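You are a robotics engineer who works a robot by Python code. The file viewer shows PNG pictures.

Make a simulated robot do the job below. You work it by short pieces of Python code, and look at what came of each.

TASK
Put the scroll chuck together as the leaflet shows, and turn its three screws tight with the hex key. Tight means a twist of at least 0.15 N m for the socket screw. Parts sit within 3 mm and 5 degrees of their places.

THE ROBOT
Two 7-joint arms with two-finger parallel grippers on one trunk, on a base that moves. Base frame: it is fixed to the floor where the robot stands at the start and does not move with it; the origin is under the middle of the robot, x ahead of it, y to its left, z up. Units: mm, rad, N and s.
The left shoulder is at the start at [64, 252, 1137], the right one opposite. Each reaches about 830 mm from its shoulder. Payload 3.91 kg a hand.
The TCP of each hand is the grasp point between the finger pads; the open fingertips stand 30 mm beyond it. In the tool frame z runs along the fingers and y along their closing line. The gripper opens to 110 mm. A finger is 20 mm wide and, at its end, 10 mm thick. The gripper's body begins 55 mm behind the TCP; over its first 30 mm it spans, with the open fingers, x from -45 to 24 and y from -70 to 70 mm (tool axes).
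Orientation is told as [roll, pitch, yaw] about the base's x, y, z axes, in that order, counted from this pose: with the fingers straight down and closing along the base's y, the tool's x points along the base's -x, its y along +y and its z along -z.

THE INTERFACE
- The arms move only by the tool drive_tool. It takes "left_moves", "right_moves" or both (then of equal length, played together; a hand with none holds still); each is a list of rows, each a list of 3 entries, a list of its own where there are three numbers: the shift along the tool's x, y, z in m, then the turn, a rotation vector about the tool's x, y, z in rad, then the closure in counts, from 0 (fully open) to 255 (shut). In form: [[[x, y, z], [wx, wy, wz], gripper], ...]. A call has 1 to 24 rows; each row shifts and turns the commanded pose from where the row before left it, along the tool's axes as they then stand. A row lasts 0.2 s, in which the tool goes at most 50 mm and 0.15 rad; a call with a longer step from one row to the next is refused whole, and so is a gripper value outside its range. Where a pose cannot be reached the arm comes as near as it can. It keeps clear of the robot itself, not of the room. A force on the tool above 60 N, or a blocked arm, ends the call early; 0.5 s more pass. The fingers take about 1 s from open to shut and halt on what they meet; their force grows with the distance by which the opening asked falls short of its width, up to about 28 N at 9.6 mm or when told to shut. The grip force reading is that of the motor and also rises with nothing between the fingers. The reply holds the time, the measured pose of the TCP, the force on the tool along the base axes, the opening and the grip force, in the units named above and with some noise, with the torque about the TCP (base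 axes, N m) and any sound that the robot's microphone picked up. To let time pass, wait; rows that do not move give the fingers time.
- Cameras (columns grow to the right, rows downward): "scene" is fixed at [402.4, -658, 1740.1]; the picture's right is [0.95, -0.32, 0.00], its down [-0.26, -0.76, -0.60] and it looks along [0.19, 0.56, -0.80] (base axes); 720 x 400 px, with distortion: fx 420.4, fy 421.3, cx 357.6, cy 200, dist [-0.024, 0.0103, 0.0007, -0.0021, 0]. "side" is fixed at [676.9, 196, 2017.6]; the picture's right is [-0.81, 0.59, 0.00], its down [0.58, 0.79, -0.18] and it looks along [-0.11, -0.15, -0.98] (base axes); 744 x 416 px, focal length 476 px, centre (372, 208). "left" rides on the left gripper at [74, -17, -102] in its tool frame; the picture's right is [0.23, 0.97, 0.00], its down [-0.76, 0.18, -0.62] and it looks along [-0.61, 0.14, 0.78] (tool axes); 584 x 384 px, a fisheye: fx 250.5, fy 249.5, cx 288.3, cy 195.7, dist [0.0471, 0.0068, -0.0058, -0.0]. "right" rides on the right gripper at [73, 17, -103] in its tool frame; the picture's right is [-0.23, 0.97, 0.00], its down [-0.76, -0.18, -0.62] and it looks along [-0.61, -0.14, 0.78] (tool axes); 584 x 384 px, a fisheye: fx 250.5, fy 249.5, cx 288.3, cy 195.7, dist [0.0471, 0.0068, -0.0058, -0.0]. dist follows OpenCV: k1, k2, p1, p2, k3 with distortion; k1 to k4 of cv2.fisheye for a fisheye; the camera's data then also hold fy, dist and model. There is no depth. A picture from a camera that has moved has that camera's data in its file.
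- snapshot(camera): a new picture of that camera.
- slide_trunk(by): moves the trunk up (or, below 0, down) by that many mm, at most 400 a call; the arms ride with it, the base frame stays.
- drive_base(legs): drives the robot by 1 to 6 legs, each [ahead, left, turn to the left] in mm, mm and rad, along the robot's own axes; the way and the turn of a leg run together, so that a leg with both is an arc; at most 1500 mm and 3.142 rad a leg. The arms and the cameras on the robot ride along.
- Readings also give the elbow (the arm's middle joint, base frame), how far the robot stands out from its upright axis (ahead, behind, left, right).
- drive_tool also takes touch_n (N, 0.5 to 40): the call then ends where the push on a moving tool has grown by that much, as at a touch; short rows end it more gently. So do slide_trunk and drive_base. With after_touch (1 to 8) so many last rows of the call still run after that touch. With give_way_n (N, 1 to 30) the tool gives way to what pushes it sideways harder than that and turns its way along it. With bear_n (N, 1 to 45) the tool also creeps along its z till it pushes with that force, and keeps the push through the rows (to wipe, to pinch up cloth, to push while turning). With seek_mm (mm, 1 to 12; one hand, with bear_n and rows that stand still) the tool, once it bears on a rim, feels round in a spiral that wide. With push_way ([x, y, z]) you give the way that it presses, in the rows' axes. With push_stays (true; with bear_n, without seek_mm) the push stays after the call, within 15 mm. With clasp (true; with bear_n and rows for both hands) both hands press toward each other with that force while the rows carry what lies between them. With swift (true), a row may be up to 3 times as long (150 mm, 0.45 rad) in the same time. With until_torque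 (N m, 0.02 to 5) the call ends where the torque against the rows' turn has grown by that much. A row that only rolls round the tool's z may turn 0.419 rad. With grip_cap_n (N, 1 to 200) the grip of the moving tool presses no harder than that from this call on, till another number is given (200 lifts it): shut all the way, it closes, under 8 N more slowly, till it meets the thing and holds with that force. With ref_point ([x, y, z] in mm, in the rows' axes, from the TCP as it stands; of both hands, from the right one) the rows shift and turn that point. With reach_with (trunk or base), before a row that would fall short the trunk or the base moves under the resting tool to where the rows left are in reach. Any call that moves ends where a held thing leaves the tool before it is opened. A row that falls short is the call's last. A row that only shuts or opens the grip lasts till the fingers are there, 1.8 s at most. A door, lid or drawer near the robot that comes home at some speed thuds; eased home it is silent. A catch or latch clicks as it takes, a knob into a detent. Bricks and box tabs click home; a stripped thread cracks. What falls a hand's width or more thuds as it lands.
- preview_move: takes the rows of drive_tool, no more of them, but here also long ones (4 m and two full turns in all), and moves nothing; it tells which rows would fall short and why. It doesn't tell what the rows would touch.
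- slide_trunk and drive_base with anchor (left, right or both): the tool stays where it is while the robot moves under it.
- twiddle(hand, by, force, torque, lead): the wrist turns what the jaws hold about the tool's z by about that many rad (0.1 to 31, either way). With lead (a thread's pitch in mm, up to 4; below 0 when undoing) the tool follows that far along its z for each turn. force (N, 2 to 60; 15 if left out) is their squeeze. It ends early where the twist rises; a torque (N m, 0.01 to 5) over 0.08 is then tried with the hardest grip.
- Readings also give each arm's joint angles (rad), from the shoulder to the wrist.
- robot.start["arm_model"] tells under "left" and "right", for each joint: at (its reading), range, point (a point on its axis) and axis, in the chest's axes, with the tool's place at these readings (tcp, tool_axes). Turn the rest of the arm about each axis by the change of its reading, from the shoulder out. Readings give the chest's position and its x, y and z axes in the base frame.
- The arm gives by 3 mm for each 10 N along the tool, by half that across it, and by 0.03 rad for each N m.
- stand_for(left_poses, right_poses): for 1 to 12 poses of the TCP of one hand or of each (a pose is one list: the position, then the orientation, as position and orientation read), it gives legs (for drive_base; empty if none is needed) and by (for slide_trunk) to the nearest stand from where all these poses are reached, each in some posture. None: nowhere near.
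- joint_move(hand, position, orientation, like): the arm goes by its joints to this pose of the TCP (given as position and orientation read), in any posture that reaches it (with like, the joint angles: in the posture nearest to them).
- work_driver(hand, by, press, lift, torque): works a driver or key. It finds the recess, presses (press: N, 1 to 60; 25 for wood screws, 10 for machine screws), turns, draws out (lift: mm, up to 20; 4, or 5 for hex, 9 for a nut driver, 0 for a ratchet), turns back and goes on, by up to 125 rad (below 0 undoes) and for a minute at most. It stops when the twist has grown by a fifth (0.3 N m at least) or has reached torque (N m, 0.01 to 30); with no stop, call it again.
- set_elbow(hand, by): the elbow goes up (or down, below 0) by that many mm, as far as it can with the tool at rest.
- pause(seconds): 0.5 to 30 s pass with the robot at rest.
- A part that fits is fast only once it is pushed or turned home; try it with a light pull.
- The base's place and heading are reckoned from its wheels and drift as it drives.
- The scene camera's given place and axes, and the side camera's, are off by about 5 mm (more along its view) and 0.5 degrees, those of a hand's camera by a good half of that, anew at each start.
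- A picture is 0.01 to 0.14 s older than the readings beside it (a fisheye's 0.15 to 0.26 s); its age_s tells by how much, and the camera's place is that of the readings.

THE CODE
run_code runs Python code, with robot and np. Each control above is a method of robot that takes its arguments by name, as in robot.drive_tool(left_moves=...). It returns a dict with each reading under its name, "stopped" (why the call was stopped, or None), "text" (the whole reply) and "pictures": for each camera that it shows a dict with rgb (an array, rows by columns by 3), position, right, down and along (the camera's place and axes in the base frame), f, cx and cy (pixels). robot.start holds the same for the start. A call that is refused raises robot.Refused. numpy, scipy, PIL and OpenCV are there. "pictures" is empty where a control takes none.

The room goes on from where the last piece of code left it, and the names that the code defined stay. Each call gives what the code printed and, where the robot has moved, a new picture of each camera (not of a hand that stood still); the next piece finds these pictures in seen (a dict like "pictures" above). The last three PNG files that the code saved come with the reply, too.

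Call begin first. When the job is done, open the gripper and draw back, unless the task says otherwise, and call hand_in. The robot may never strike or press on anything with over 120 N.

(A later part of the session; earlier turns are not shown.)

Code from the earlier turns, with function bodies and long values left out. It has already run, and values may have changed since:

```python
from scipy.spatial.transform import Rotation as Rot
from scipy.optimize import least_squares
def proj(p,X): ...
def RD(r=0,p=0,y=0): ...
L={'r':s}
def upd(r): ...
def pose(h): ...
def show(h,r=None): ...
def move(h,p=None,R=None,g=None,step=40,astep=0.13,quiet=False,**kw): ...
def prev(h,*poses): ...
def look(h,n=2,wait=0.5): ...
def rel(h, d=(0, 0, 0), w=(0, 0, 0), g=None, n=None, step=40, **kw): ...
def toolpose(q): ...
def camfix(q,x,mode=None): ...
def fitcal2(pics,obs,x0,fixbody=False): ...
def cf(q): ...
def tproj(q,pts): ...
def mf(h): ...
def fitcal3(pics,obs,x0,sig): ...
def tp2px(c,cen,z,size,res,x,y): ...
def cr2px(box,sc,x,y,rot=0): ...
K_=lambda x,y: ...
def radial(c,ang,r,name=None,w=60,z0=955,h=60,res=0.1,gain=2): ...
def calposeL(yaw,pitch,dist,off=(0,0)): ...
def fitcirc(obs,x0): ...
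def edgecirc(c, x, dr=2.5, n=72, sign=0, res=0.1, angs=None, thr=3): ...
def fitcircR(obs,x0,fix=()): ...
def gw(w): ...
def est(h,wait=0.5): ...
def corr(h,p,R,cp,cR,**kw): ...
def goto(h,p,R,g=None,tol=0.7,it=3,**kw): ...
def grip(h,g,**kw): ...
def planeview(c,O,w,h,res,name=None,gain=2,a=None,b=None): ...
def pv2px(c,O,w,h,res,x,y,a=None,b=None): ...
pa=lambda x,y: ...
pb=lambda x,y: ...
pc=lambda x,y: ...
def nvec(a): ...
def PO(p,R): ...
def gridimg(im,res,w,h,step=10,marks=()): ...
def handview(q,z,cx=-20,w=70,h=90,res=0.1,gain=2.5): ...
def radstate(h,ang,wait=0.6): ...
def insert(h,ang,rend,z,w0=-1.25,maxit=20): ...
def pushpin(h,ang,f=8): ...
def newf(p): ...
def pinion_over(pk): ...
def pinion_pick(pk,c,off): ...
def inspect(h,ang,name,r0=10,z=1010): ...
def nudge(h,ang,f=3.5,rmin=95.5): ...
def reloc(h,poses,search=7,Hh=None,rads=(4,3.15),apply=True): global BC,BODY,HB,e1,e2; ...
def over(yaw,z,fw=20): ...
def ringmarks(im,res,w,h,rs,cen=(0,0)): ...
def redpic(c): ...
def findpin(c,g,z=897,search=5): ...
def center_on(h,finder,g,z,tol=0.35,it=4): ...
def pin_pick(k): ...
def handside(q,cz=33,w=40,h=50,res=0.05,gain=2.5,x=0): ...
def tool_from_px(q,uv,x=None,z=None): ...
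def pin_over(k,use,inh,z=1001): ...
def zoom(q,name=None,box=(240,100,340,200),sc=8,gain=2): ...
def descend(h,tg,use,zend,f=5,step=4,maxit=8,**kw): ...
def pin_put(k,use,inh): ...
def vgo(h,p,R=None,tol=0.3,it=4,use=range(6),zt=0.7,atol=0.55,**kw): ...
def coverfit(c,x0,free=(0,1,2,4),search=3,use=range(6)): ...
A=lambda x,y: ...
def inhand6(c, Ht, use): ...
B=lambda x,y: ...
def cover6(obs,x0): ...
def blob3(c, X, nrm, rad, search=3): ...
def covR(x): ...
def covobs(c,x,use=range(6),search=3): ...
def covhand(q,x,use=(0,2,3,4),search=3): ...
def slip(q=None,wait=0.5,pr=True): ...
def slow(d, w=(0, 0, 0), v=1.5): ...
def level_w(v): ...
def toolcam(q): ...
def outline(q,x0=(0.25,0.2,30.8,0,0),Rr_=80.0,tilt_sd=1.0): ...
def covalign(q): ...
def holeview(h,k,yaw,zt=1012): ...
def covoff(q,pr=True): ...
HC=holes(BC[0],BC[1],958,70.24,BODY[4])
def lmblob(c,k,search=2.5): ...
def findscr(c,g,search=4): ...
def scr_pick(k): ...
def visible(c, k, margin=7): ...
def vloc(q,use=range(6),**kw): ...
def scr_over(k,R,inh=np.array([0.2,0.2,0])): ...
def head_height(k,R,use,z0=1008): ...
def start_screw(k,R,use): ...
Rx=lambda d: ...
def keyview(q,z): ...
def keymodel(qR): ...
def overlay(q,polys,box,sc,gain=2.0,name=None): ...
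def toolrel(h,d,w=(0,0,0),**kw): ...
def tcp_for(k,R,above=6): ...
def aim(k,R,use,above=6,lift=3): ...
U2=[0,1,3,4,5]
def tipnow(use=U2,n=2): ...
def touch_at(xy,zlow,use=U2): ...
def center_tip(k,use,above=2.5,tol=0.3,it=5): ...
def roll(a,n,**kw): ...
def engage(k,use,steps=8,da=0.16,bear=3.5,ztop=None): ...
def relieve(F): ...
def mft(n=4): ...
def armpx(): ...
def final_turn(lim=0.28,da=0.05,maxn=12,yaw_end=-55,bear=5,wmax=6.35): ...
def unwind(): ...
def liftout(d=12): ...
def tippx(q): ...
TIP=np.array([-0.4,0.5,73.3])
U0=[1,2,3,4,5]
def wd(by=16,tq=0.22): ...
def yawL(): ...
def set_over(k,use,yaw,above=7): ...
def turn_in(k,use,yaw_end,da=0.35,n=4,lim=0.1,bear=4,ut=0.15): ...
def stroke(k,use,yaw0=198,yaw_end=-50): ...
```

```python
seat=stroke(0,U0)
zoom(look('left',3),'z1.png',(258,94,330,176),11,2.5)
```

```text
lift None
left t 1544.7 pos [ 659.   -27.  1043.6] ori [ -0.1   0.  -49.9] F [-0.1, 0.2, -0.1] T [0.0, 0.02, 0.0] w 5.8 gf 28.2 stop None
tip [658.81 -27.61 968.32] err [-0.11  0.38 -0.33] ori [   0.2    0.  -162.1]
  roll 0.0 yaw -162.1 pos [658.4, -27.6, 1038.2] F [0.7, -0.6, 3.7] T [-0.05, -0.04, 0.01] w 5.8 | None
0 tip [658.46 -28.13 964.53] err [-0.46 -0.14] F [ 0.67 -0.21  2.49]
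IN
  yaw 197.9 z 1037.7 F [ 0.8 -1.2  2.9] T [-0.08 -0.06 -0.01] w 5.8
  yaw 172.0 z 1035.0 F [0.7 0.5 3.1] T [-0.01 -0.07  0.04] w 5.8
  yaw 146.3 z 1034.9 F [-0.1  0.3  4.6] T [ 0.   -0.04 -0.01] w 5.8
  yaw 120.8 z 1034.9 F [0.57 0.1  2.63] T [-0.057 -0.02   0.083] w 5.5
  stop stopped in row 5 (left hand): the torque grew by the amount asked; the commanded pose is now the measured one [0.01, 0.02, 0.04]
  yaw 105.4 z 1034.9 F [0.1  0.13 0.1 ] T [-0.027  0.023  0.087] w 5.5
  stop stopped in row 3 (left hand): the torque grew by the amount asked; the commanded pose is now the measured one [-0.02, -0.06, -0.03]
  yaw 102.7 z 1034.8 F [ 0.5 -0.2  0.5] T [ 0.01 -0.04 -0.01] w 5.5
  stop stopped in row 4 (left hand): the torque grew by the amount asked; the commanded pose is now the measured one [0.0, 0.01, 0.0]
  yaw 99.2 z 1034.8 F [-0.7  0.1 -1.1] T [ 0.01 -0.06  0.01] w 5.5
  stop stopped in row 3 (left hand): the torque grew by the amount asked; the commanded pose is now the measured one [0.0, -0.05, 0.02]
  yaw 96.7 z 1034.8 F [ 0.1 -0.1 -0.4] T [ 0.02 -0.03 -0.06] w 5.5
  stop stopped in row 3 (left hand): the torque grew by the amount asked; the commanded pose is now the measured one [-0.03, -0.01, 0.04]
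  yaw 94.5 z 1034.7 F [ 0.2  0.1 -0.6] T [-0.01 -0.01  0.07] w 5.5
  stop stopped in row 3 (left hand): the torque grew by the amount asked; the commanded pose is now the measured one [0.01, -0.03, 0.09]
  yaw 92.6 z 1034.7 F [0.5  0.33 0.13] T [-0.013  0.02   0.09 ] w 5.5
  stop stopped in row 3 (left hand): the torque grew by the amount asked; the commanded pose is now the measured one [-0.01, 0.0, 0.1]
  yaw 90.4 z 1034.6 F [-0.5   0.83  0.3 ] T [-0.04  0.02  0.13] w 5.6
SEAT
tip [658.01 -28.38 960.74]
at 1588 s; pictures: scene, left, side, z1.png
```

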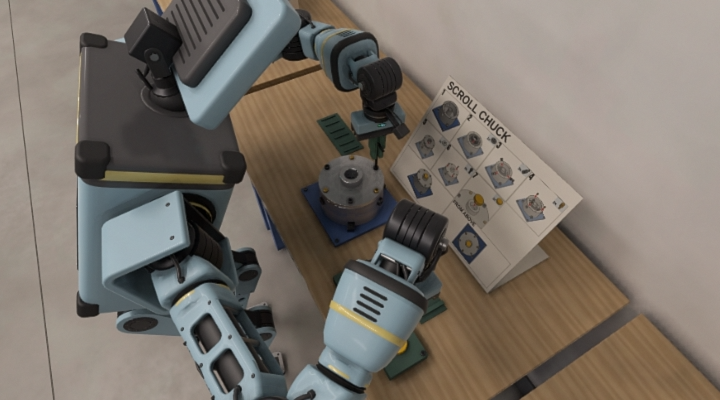

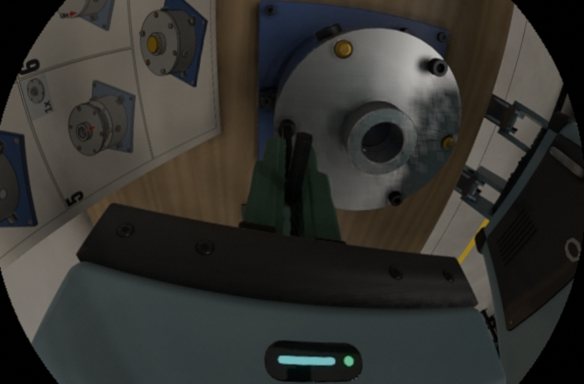

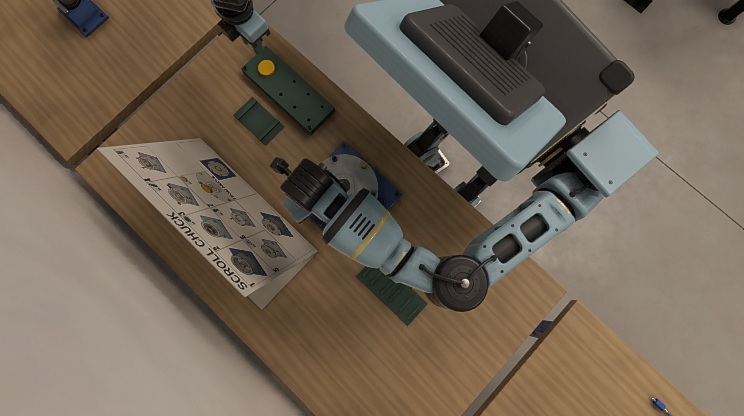

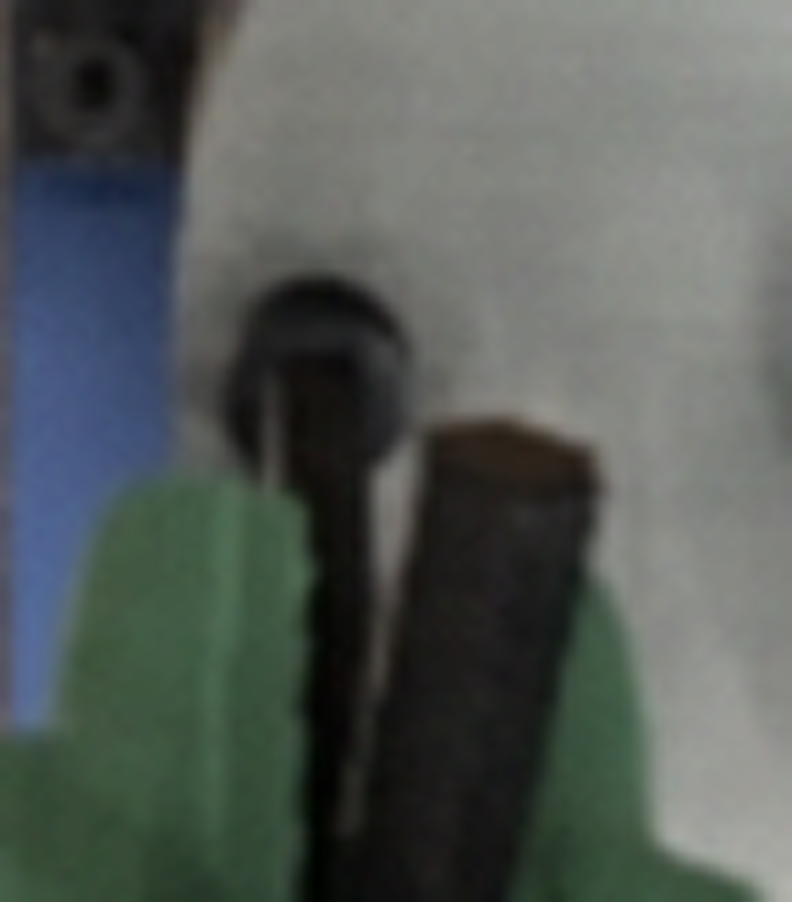

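```python
HC[0,2]=966.0
T=final_turn(lim=0.265,maxn=16,wmax=6.5)
zoom(look('left',3),'z1.png',(258,94,330,176),11,2.5)
```

```text
yaw 90.4 z 1034.6 F [-0.08  0.75  0.07] T [-0.022  0.032  0.115] w 5.6
  yaw 87.8 z 1034.6 F [0.88 0.4  5.65] T [-0.012  0.102  0.222] w 6.0
  yaw 84.7 z 1034.6 F [-1.32  1.12  5.85] T [-0.13   0.26   0.265] w 6.4
  yaw 82.2 z 1034.6 F [0.32 0.82 5.5 ] T [-0.103  0.235  0.255] w 6.6
at 1600 s; pictures: scene, left, side, z1.png
```

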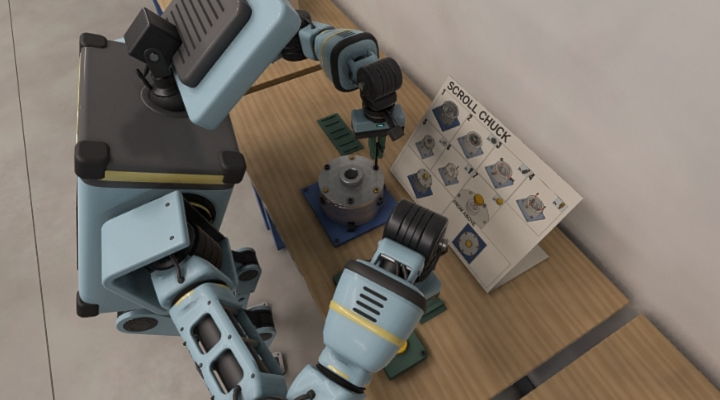

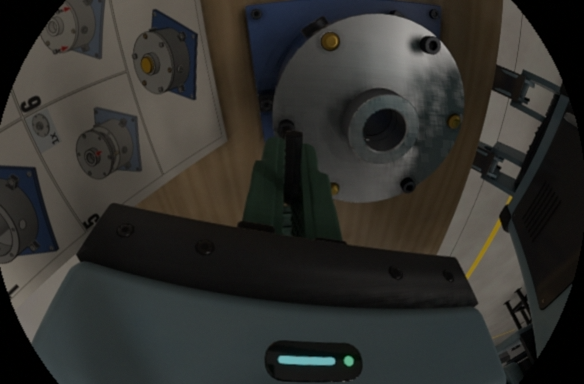

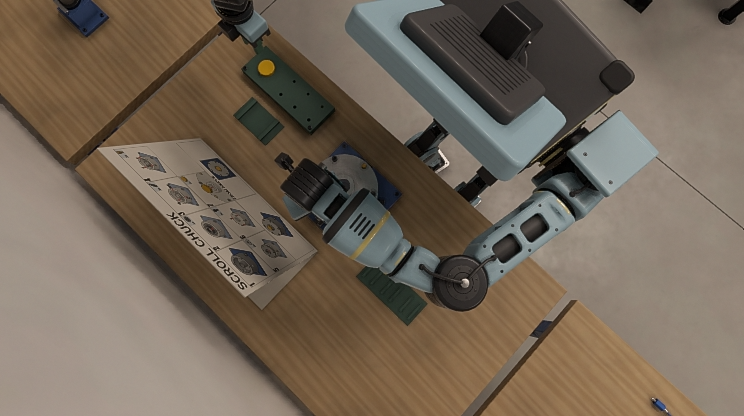

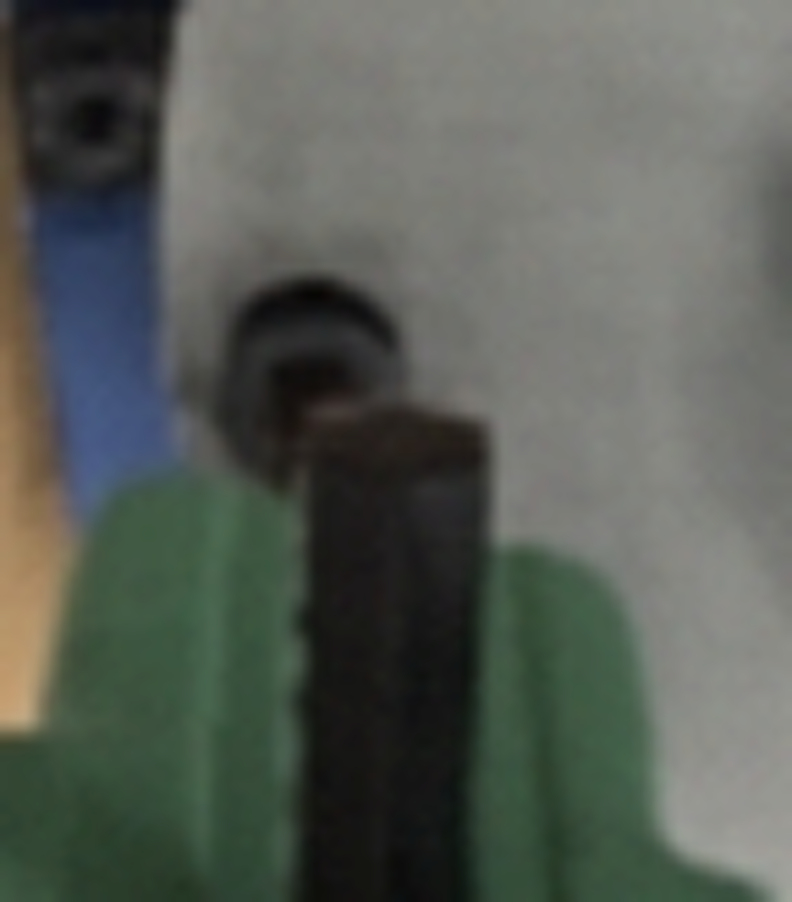

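```python
unwind(); liftout(12)
rel('left',(0,0,25),n=3)
move('left',(620,-80,1070),RD(0,0,60),step=15)
move('left',(580,-92,1052),RD(0,0,10.7),step=15)
q=look('left',4); 
try: print(tippx(q))
except Exception as e: print(e)
c=vloc(q); print(proj(c,c['cp']+c['cR']@TIP),proj(c,c['cp']+c['cR']@(TIP+[3.3,0,0])))
zoom(q,'z1.png',(258,94,330,176),11,2.5)
prev('left',*[((HC[4][0],HC[4][1],1034),RD(0,0,y)) for y in (10,70,130,198,130,70,10,-50)])
```

```text
yaw 82.2 F [-0.1   0.55  6.7 ] T [-0.065  0.21   0.23 ] w 6.6
  yaw 86.3 F [1.45 0.25 3.35] T [-0.05   0.035  0.15 ] w 5.8
  yaw 89.8 F [-0.8   1.7   4.15] T [0.035 0.07  0.105] w 5.6
  yaw 91.7 F [-1.35  0.5   3.95] T [-0.05  0.1   0.04] w 5.6
  yaw 93.5 F [ 0.75 -1.65  6.  ] T [-0.12  -0.045  0.   ] w 5.6
lift None
left t 1610.2 pos [ 658.5  -25.9 1043.3] ori [ 0.2  1.5 93.5] F [0.1, -0.3, -0.4] T [0.01, -0.04, -0.03] w 5.6 gf 27.8 stop None
left t 1612.8 pos [ 620.3  -80.1 1070.4] ori [ 0.1  0.2 59.9] F [-0.8, -0.6, 0.1] T [-0.03, 0.04, 0.03] w 5.6 gf 28.0 stop None
left t 1614.7 pos [ 578.   -93.8 1051.8] ori [-0.1 -0.2 11.1] F [-0.8, -0.9, 0.8] T [0.03, -0.05, -0.01] w 5.6 gf 28.0 stop None
(np.float64(287.12), np.float64(124.4), np.float64(7.63))
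  vloc [ 578.84  -93.47 1051.77] d [0.45 0.01 0.01] lm [(1, 57), (2, 15), (3, 55), (4, 14)] res 0.59 ori [-0.12 -0.08 11.12]
[287.843 126.945] [288.874 122.988]
every row is in reach
at 1615 s; pictures: scene, left, side, z1.png
```

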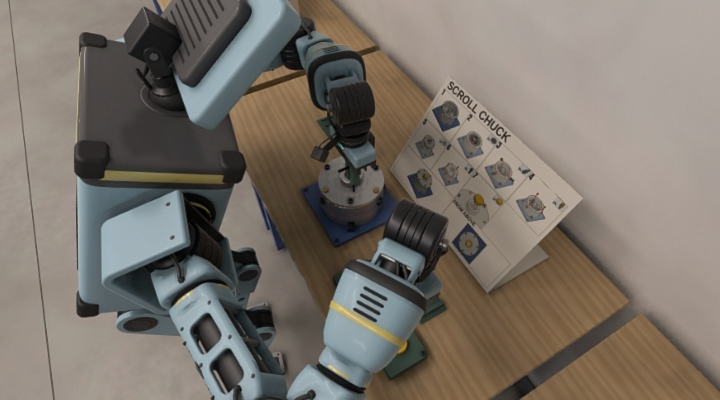

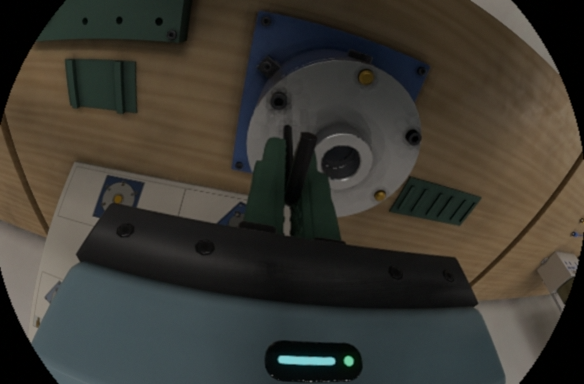

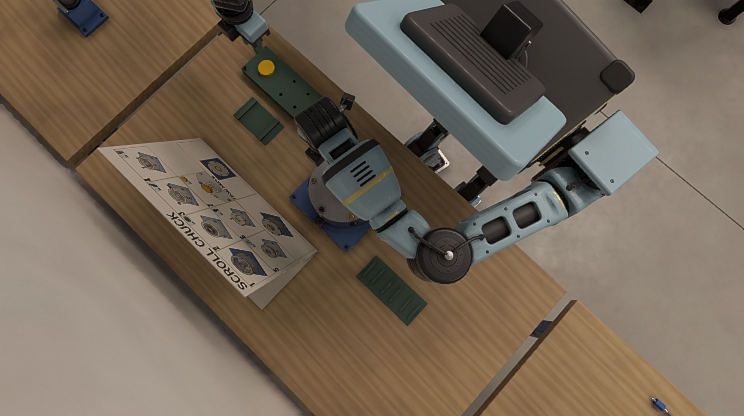

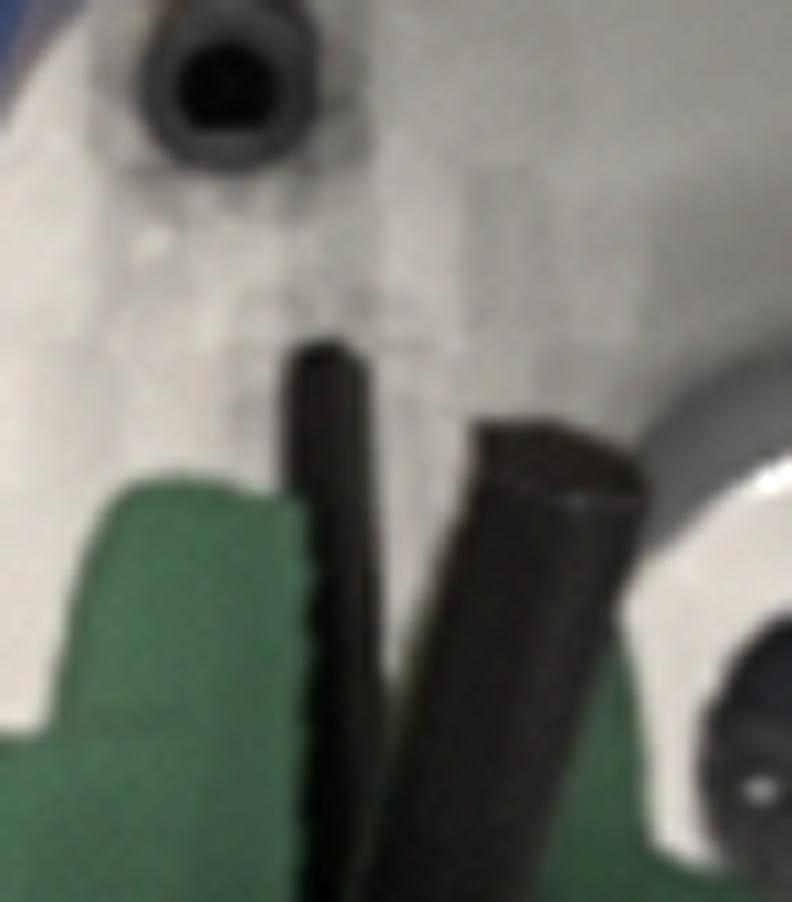

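```python
TIP=np.array([-1.6,0.25,73.3]); U4=[0,1,2,3,5]
set_over(4,U4,195)
roll(0.0,4,bear_n=3)
ok=engage(4,U4,steps=12,da=0.12,ztop=969.0)
if ok:
    seat=turn_in(4,U4,-50,da=0.45,n=5); print(tipnow(U4)[0])
zoom(look('left',3),'z1.png',(258,94,330,176),11,2.5)
```

```text
tip [ 566.58 -107.65  971.3 ] err [ 0.22 -0.7   0.02] ori [  -0.2   -0.1 -165.4]
  roll 0.0 yaw -165.3 pos [569.3, -106.5, 1041.8] F [-0.1, 1.6, 5.5] T [0.07, -0.01, 0.02] w 5.6 | None
0 tip [ 566.73 -107.28  968.8 ] err [ 0.36 -0.33] F [0.2  0.19 4.63]
1 tip [ 566.27 -107.04  966.62] err [-0.09 -0.09] F [ 0.41  0.18 -0.04]
IN
  yaw 188.1 z 1039.7 F [ 0.4 -0.2  0. ] T [-0.02 -0.02 -0.03] w 5.6
  yaw 162.3 z 1036.5 F [-0.1 -0.8  2.9] T [-0.03  0.02  0.04] w 5.6
  yaw 136.5 z 1036.4 F [-1.1  0.8  5.1] T [0.04 0.04 0.03] w 5.6
  yaw 110.7 z 1035.8 F [-0.4 -0.3  1.4] T [-0.01 -0.01  0.  ] w 5.6
  yaw 85.1 z 1036.7 F [-0.2  1.9  6.3] T [0.08 0.   0.02] w 5.6
  yaw 59.1 z 1035.5 F [0.9 0.2 3.4] T [-0.01 -0.09 -0.01] w 5.6
  yaw 33.2 z 1035.4 F [0.6 0.2 3.8] T [ 0.02 -0.06  0.07] w 5.6
  yaw 7.6 z 1035.6 F [ 0.5 -1.2  2.2] T [-0.06 -0.12  0.  ] w 5.6
  yaw -18.2 z 1035.6 F [ 1.6 -0.2  3.1] T [-0.03 -0.1   0.01] w 5.6
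  yaw -44.3 z 1035.9 F [ 0.5 -0.1  3.6] T [ 0.01 -0.05  0.03] w 5.6
  yaw -49.9 z 1035.9 F [ 0.7 -1.3  3.8] T [-0.03 -0.02 -0.01] w 5.6
[ 567.521 -107.155  962.616]
at 1654 s; pictures: scene, left, side, z1.png
```

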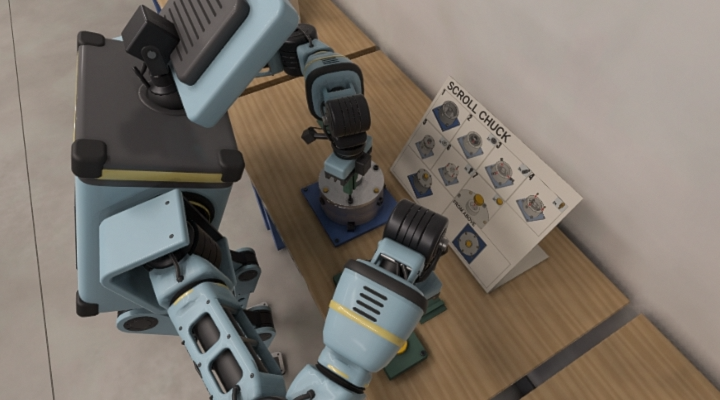

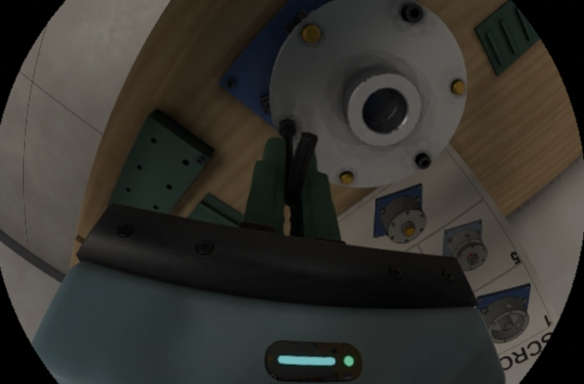

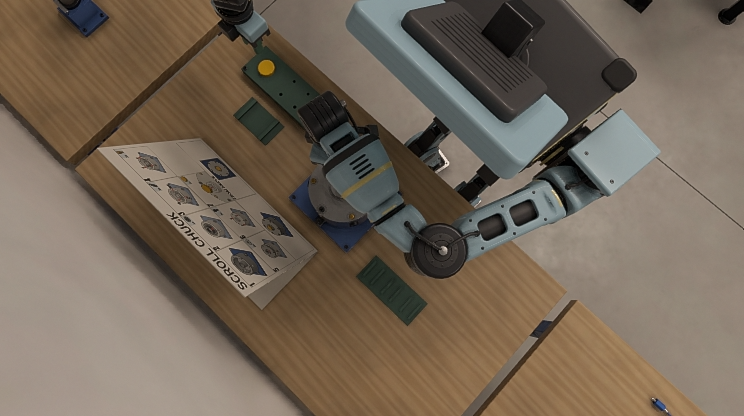

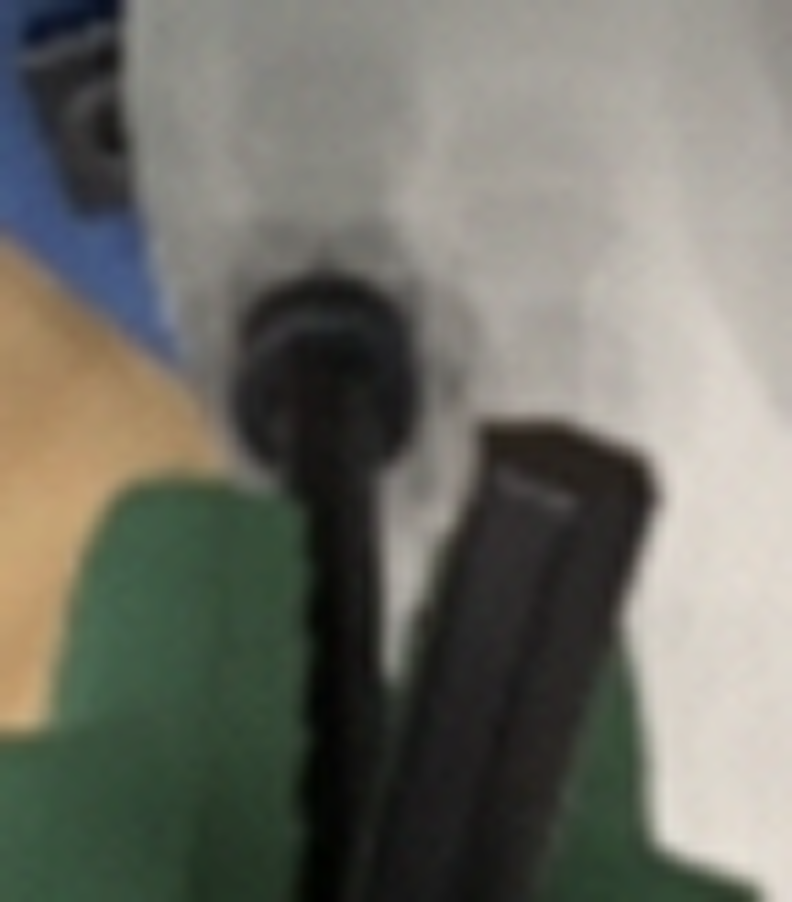

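```python
def turn_in(k,use,yaw_end,da=0.35,n=4,lim=0.085,bear=4,ut=0.15):
    for it in range(22):
        F,T=mft(1); yaw=yawL()
        if T[2]>lim-0.03: F,T=mft(3)
        print('  yaw %.1f z %.1f F %s T %s w %s'%(yaw,L['r']['left_position'][2],F,T,L['r']['left_gripper_width']))
        if T[2]>lim: print('SEAT'); return True
        a=min(da,np.radians(yaw-yaw_end))
        if a<0.03: return False
        rows=[[relieve(F),[0,0,0],255]]+[[[0,0,0],[0,0,a/n],255]]*n
        r=upd(robot.drive_tool(left_moves=rows,ref_point=[float(v) for v in TIP],bear_n=bear,until_torque=ut))
        if r['stopped']: print('  stop',r['stopped'],r['left_torque']); return True
    return False
for i in range(3):
    seat=stroke(4,U4)
    if seat is not False: break
zoom(look('left',3),'z1.png',(258,94,330,176),11,2.5)
```

```text
lift None
left t 1656.4 pos [ 565.4 -106.1 1046.9] ori [  0.1   0.2 -49.8] F [-0.5, -0.6, 0.0] T [0.03, -0.03, 0.02] w 5.6 gf 27.9 stop None
tip [ 566.12 -106.85  970.28] err [-0.24  0.11  0.37] ori [   0.4   -0.4 -162.1]
  roll 0.0 yaw -162.1 pos [567.8, -105.9, 1040.6] F [0.0, 0.2, 4.3] T [0.0, 0.05, -0.01] w 5.6 | None
0 tip [ 565.94 -107.13  967.39] err [-0.43 -0.18] F [0.08 0.39 3.55]
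1 tip [ 565.95 -106.95  964.27] err [-0.42  0.  ] F [-1.04 -1.25  0.85]
IN
  yaw 191.2 z 1036.3 F [-0.5 -1.4 -0.2] T [-0.06 -0.03  0.  ] w 5.6
  yaw 165.5 z 1036.0 F [-1.2 -0.2  5.1] T [0.02 0.12 0.01] w 5.6
  yaw 139.4 z 1035.9 F [-0.8 -0.3  2.5] T [-0.04  0.   -0.01] w 5.6
  yaw 113.7 z 1035.6 F [1.  0.7 3.2] T [ 0.07 -0.06  0.01] w 5.6
  yaw 88.1 z 1035.5 F [0.9 1.7 3. ] T [ 0.06 -0.06  0.01] w 5.6
  yaw 61.9 z 1035.5 F [0.2 0.6 3. ] T [ 0.   -0.03  0.04] w 5.6
  yaw 36.2 z 1035.4 F [ 0.8 -0.1  4.9] T [ 0.04 -0.01  0.04] w 5.6
  yaw 10.4 z 1034.8 F [0.1 0.5 3. ] T [ 0.02 -0.01  0.01] w 5.6
  yaw -15.1 z 1034.3 F [ 1.7 -1.2  2.7] T [-0.03 -0.08  0.02] w 5.6
  yaw -41.0 z 1034.2 F [0.9 0.5 3.9] T [-0.02 -0.01 -0.03] w 5.6
  yaw -50.5 z 1034.2 F [-0.2 -1.5  5.4] T [-0.08  0.04  0.05] w 5.6
tip [ 567.59 -107.05  961.61]
lift None
left t 1695.7 pos [ 566.3 -106.  1043.8] ori [ -0.5   0.1 -50.1] F [0.4, 0.2, -1.5] T [-0.02, 0.0, 0.01] w 5.6 gf 28.5 stop None
tip [ 566.25 -107.76  968.57] err [-0.12 -0.8  -0.34] ori [  -0.1    0.1 -162.3]
  roll 0.0 yaw -162.3 pos [568.0, -106.9, 1038.9] F [-0.5, 0.2, 4.0] T [-0.02, 0.04, -0.02] w 5.6 | None
0 tip [ 565.76 -107.25  966.35] err [-0.61 -0.29] F [-0.4   0.04  3.17]
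1 tip [ 566.09 -107.18  964.25] err [-0.27 -0.22] F [-2.39  0.27 -0.85]
IN
  yaw 191.3 z 1036.6 F [-2.2  0.9 -0.8] T [0.04 0.18 0.03] w 5.6
  yaw 165.1 z 1034.6 F [-2.7  1.   2.1] T [ 0.06  0.15 -0.02] w 5.6
  yaw 139.7 z 1034.4 F [-1.2  0.   2. ] T [0.03 0.08 0.02] w 5.6
  yaw 113.5 z 1035.5 F [ 0.3 -0.1  4.2] T [-0.01  0.06  0.03] w 5.6
  yaw 87.9 z 1034.9 F [0.1 0.1 2.8] T [ 0.05 -0.01  0.  ] w 5.6
  yaw 61.9 z 1036.0 F [2.  1.5 3. ] T [ 0.03 -0.11  0.  ] w 5.6
  yaw 36.0 z 1035.9 F [-0.1  1.3  3.3] T [-0.03  0.   -0.01] w 5.6
  yaw 10.5 z 1034.7 F [ 2.4 -1.3  2.7] T [-0.04 -0.11  0.  ] w 5.6
  yaw -15.6 z 1034.6 F [ 0.1 -0.9  4. ] T [ 0.03  0.   -0.01] w 5.6
  yaw -41.1 z 1034.1 F [ 1.  -0.8  2.6] T [-0.03  0.02  0.01] w 5.6
  yaw -50.0 z 1034.0 F [0.8 0.  3.1] T [ 0.02 -0.04  0.  ] w 5.6
tip [ 567.56 -107.04  960.6 ]
lift None
left t 1739.8 pos [ 565.7 -105.  1043.9] ori [  0.    0.2 -50. ] F [0.0, 0.1, 0.3] T [-0.02, 0.01, -0.02] w 5.6 gf 27.8 stop None
tip [ 566.76 -106.73  967.79] err [ 0.39  0.23 -0.1 ] ori [  -0.1    0.  -162.4]
  roll 0.0 yaw -162.3 pos [569.3, -105.9, 1038.9] F [0.5, 0.7, 1.6] T [-0.02, 0.05, 0.0] w 5.6 | None
0 tip [ 567.8  -106.88  966.71] err [1.43 0.08] F [ 0.18 -0.13  2.94]
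1 tip [ 565.86 -106.98  963.83] err [-0.51 -0.02] F [ 0.18  0.02 -0.56]
IN
  yaw 191.1 z 1037.1 F [-0.6 -0.9  0.2] T [-0.01 -0.03 -0.01] w 5.6
  yaw 165.2 z 1033.3 F [-0.5  1.8  2.1] T [ 0.16  0.02 -0.01] w 5.6
  yaw 139.6 z 1035.2 F [0.5 1.2 4.6] T [ 0.08 -0.01  0.03] w 5.6
  yaw 113.7 z 1035.1 F [0.1 0.5 3.8] T [ 0.03 -0.02  0.  ] w 5.6
  yaw 87.6 z 1033.9 F [1.  2.3 3.3] T [ 0.15 -0.04  0.  ] w 5.6
  yaw 61.6 z 1032.4 F [0.6 0.  2.7] T [0.   0.   0.03] w 5.6
  yaw 35.9 z 1034.0 F [2.  0.4 5.5] T [-0.03 -0.08  0.01] w 5.6
  yaw 10.5 z 1034.0 F [1.03 0.   3.27] T [ 0.013 -0.003  0.053] w 5.6
  stop stopped in row 5 (left hand): the torque grew by the amount asked; the commanded pose is now the measured one [-0.03, -0.01, 0.03]
tip [ 567.86 -106.59  960.78]
at 1779 s; pictures: scene, left, side, z1.png
```

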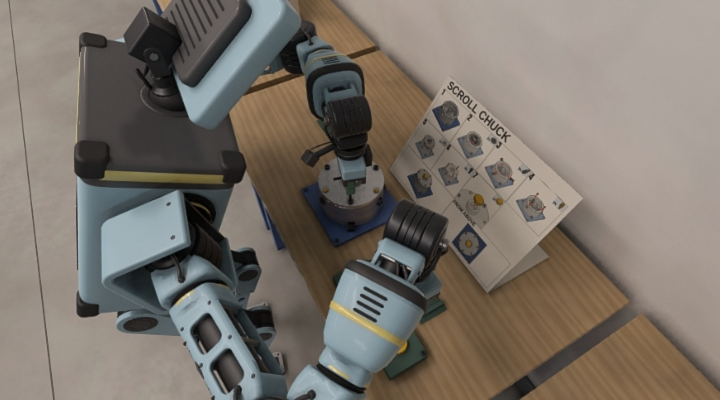

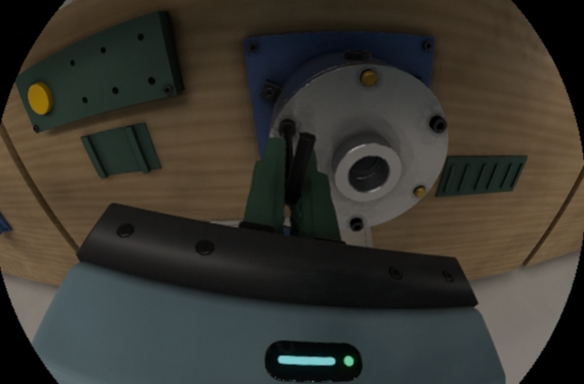

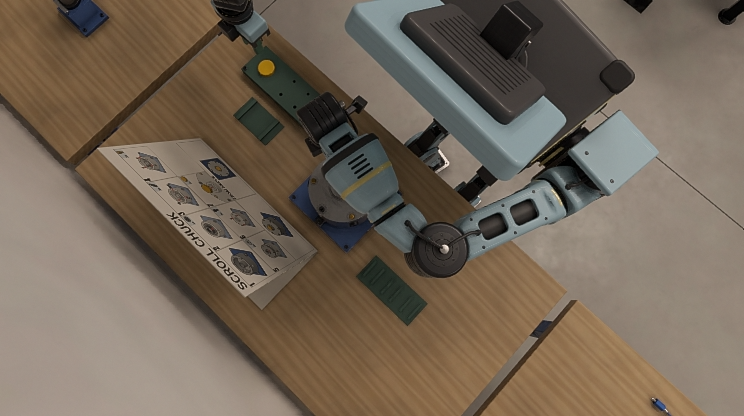

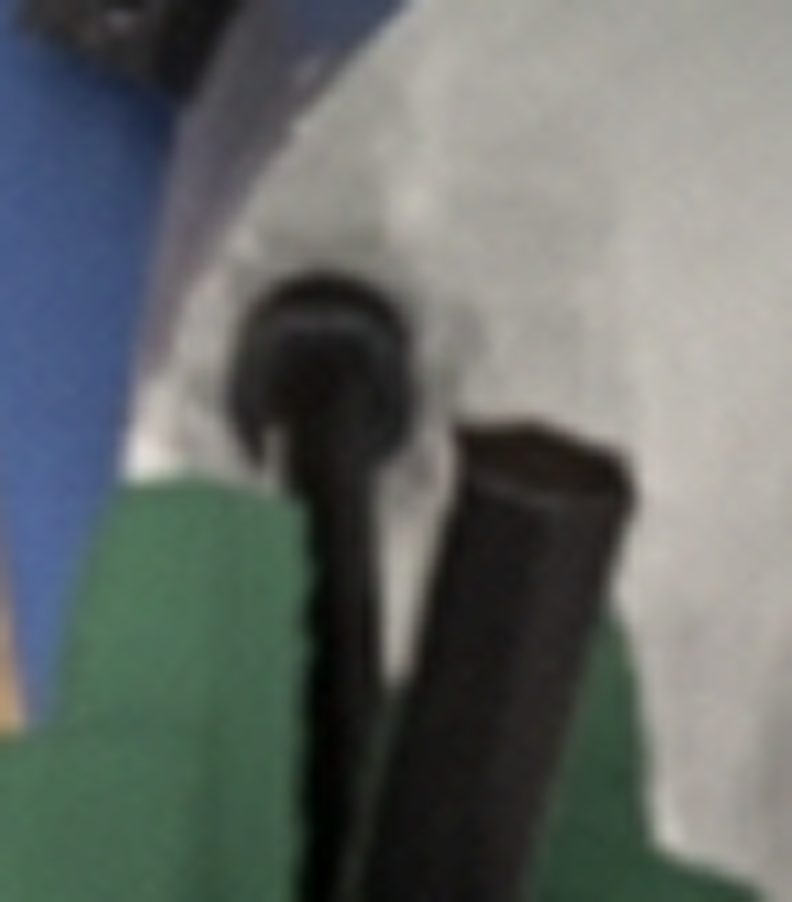

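```python
HC[4,2]=966.0
T=final_turn(lim=0.255,maxn=20,wmax=6.5,yaw_end=-62)
print(L['r']['left_joint angles'])
zoom(look('left',3),'z1.png',(258,94,330,176),11,2.5)
```

```text
yaw -7.0 z 1035.3 F [ 0.52  0.07 -0.35] T [-0.01  -0.002  0.032] w 5.6
  yaw -9.4 z 1035.2 F [ 0.7  -0.12  4.68] T [0.08  0.068 0.135] w 5.6
  yaw -12.3 z 1035.2 F [ 1.62 -0.78  4.97] T [0.055 0.092 0.188] w 5.6
  yaw -15.2 z 1035.2 F [ 0.05 -0.55  4.35] T [0.085 0.152 0.168] w 5.7
  yaw -18.0 z 1033.4 F [ 0.52 -0.38  4.25] T [0.082 0.118 0.198] w 5.7
  yaw -20.9 z 1033.4 F [-0.2  -1.2   4.95] T [0.082 0.092 0.162] w 6.2
  yaw -23.7 z 1033.4 F [-0.3 -0.5  5.2] T [0.132 0.14  0.195] w 6.2
  yaw -26.6 z 1033.4 F [ 1.7  -1.95  4.72] T [0.13 0.06 0.24] w 6.2
  yaw -29.3 z 1034.5 F [ 0.38 -0.82  5.22] T [0.188 0.04  0.222] w 6.3
  yaw -32.3 z 1034.5 F [-0.35 -0.72  4.45] T [0.195 0.028 0.248] w 6.0
  yaw -35.1 z 1034.5 F [-0.58 -0.65  4.55] T [0.21 0.05 0.26] w 6.1
[2.129, -0.115, -1.426, 1.494, -1.478, 1.716, -2.162]
at 1813 s; pictures: scene, left, side, z1.png
```

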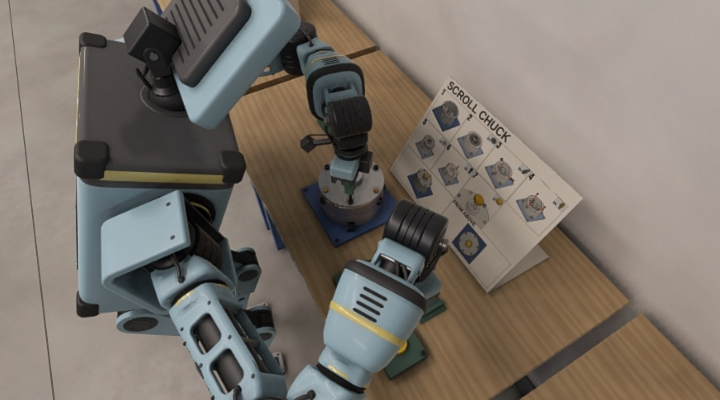

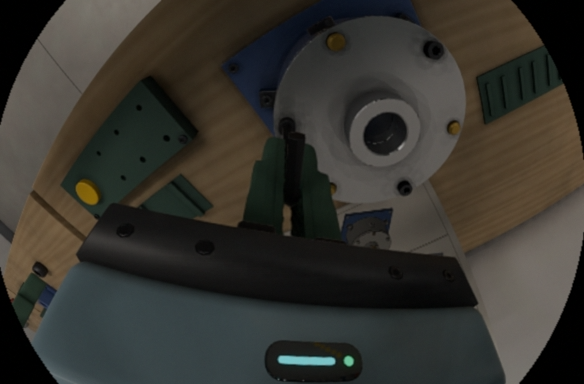

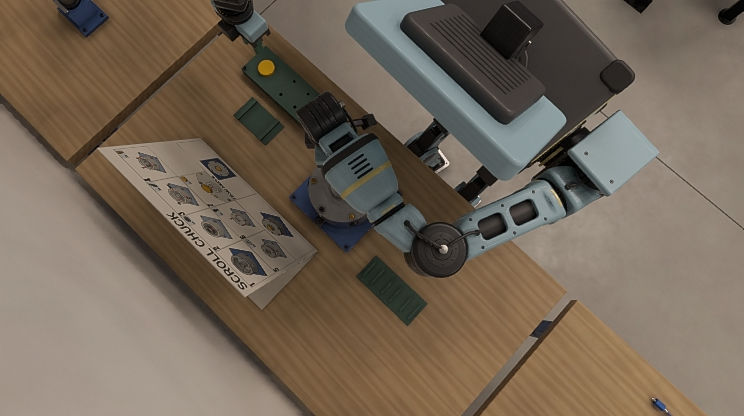

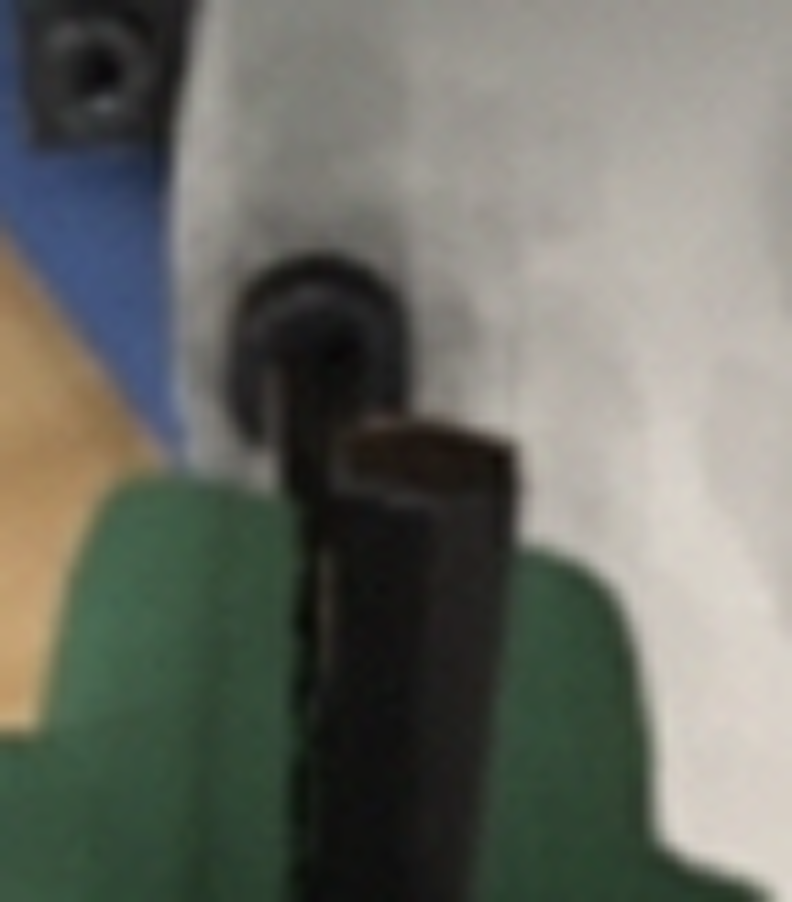

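```python
unwind(); Y4=yawL(); liftout(12)
rel('left',(0,0,25),n=3)
move('left',(535,-50,1070),RD(0,0,0),step=15)
move('left',(556,-2,1052),RD(0,0,10.7),step=15)
def retip():
    global TIP
    q=look('left',4); cx,ye,w=tippx(q); c=cf(q)
    def f(v):
        T_=np.array([v[0],v[1],73.3]); a=proj(c,c['cp']+c['cR']@T_); b=proj(c,c['cp']+c['cR']@(T_+[3.3,0,0]))
        return [a[0]-cx,b[1]-ye]
    v=least_squares(f,[0,0]).x; print('tip px',cx,ye,w,'->',np.round(v,2)); return q,v
q,v=retip(); zoom(q,'z1.png',(258,94,330,176),11,2.5)
```

```text
yaw -35.2 F [-0.2  0.1  4.4] T [0.175 0.045 0.185] w 6.1
  yaw -30.9 F [ 2.4  -0.5   5.15] T [ 0.12  -0.065  0.17 ] w 5.6
  yaw -27.3 F [-0.35  0.75  5.1 ] T [0.035 0.    0.03 ] w 5.6
lift None
left t 1819.9 pos [ 567.7 -106.6 1044. ] ori [ -0.2   0.5 -27.4] F [0.1, 0.4, 0.0] T [0.01, -0.02, -0.03] w 5.6 gf 27.9 stop None
left t 1823.6 pos [ 533.4  -50.1 1069.3] ori [-0.1 -0.1 -0.1] F [-0.6, 0.4, 0.2] T [-0.03, 0.01, -0.01] w 5.6 gf 28.1 stop None
left t 1824.9 pos [ 556.6   -0.8 1052.8] ori [ 0.5 -0.1 10.7] F [0.7, -0.1, -1.0] T [-0.03, -0.03, -0.03] w 5.6 gf 27.7 stop None
tip px 288.0 121.8 7.93 -> [0.56 0.39]
at 1825 s; pictures: scene, left, side, z1.png
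```

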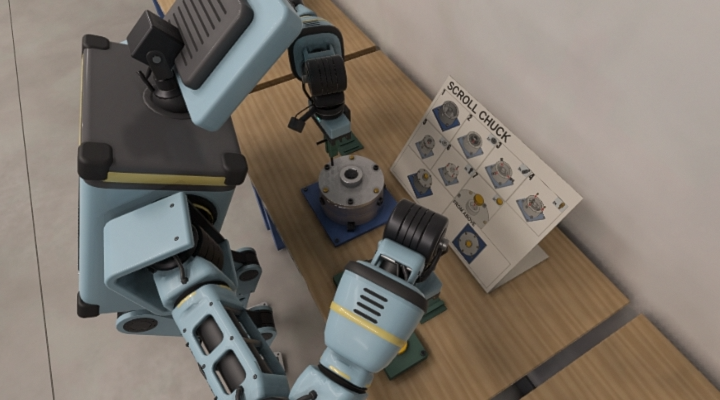

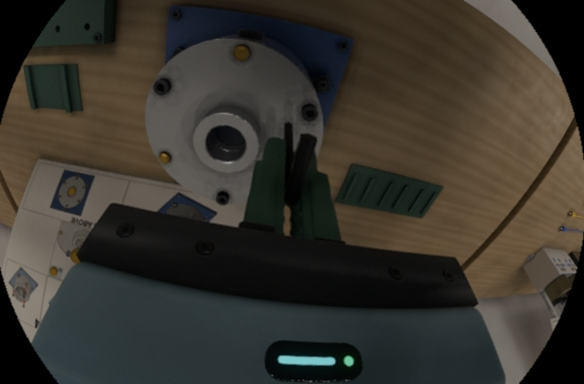

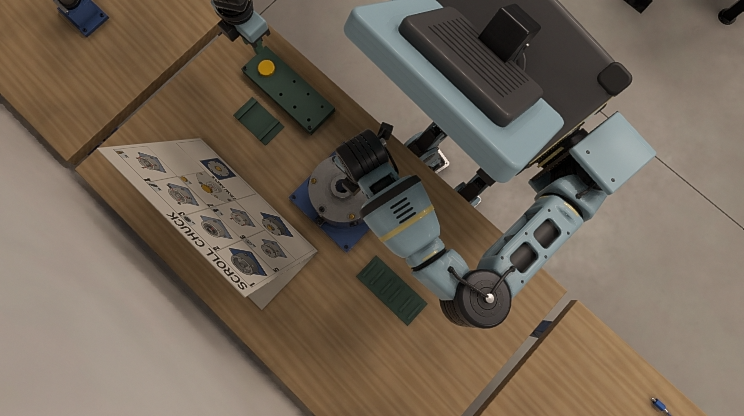

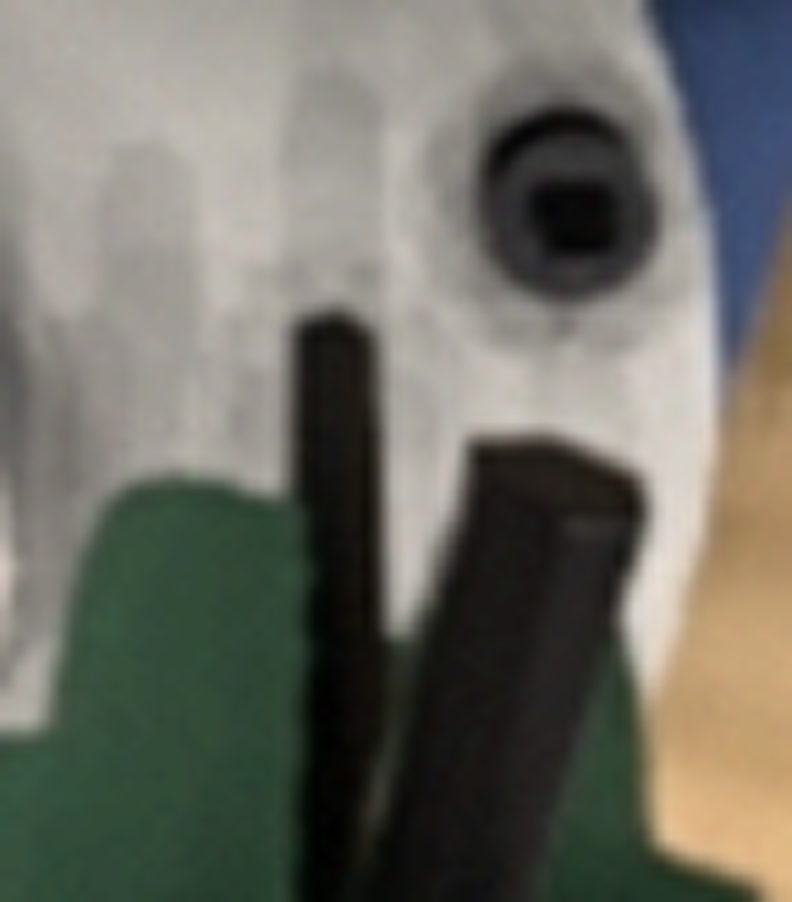

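```python
TIP=np.array([v[0],v[1],73.3])
def recheck(k,use,yaw0):
    set_over(k,use,yaw0)
    roll(0.0,4,bear_n=3)
    ok=engage(k,use,steps=12,da=0.06,ztop=966.0)
    if not ok: print('NOT IN'); return False
    F,T=mft(1); upd(robot.drive_tool(left_moves=[[relieve(F),[0,0,0],255]]+[[[0,0,0],[0,0,0],255]]*5,bear_n=5))
    print('tip',np.round(tipnow(use)[0],2))
    final_turn(lim=0.25,maxn=12,wmax=6.5); return True
ok=recheck(2,U2,62)
zoom(look('left',3),'z1.png',(258,94,330,176),11,2.5)
```

```text
tip [543.99  13.16 967.35] err [-0.27  0.48 -0.95] ori [-0.1  0.5 62.2]
  roll 0.0 yaw 62.2 pos [545.7, 13.9, 1037.4] F [-0.2, -0.2, 4.5] T [0.04, 0.01, 0.0] w 5.6 | None
0 tip [543.97  13.08 964.84] err [-0.28  0.4 ] F [0.58 0.77 4.54]
1 tip [544.05  13.09 963.58] err [-0.2   0.41] F [-0.13  0.78 -0.19]
IN
tip [544.09  13.12 960.86]
  yaw 59.1 z 1034.6 F [0.82 2.12 4.95] T [ 0.152 -0.03   0.005] w 5.6
  yaw 56.0 z 1034.6 F [0.48 0.72 5.1 ] T [ 0.025 -0.005  0.015] w 5.6
  yaw 53.1 z 1034.6 F [0.2  0.73 5.33] T [0.05  0.018 0.022] w 5.6
  yaw 50.5 z 1034.5 F [-1.28  1.42  5.3 ] T [0.085 0.078 0.12 ] w 5.6
  yaw 47.8 z 1034.5 F [ 0.05 -0.6   4.28] T [0.003 0.12  0.162] w 5.7
  yaw 45.2 z 1034.5 F [ 0.28 -0.95  4.65] T [0.055 0.22  0.248] w 5.8
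  yaw 42.2 z 1034.5 F [0.82 0.45 4.88] T [0.118 0.195 0.25 ] w 6.3
  yaw 39.4 z 1032.8 F [-1.18  0.9   5.18] T [0.125 0.278 0.248] w 6.1
  yaw 36.2 z 1032.8 F [0.1  0.42 5.35] T [0.138 0.215 0.252] w 6.9
at 1867 s; pictures: scene, left, side, z1.png
```

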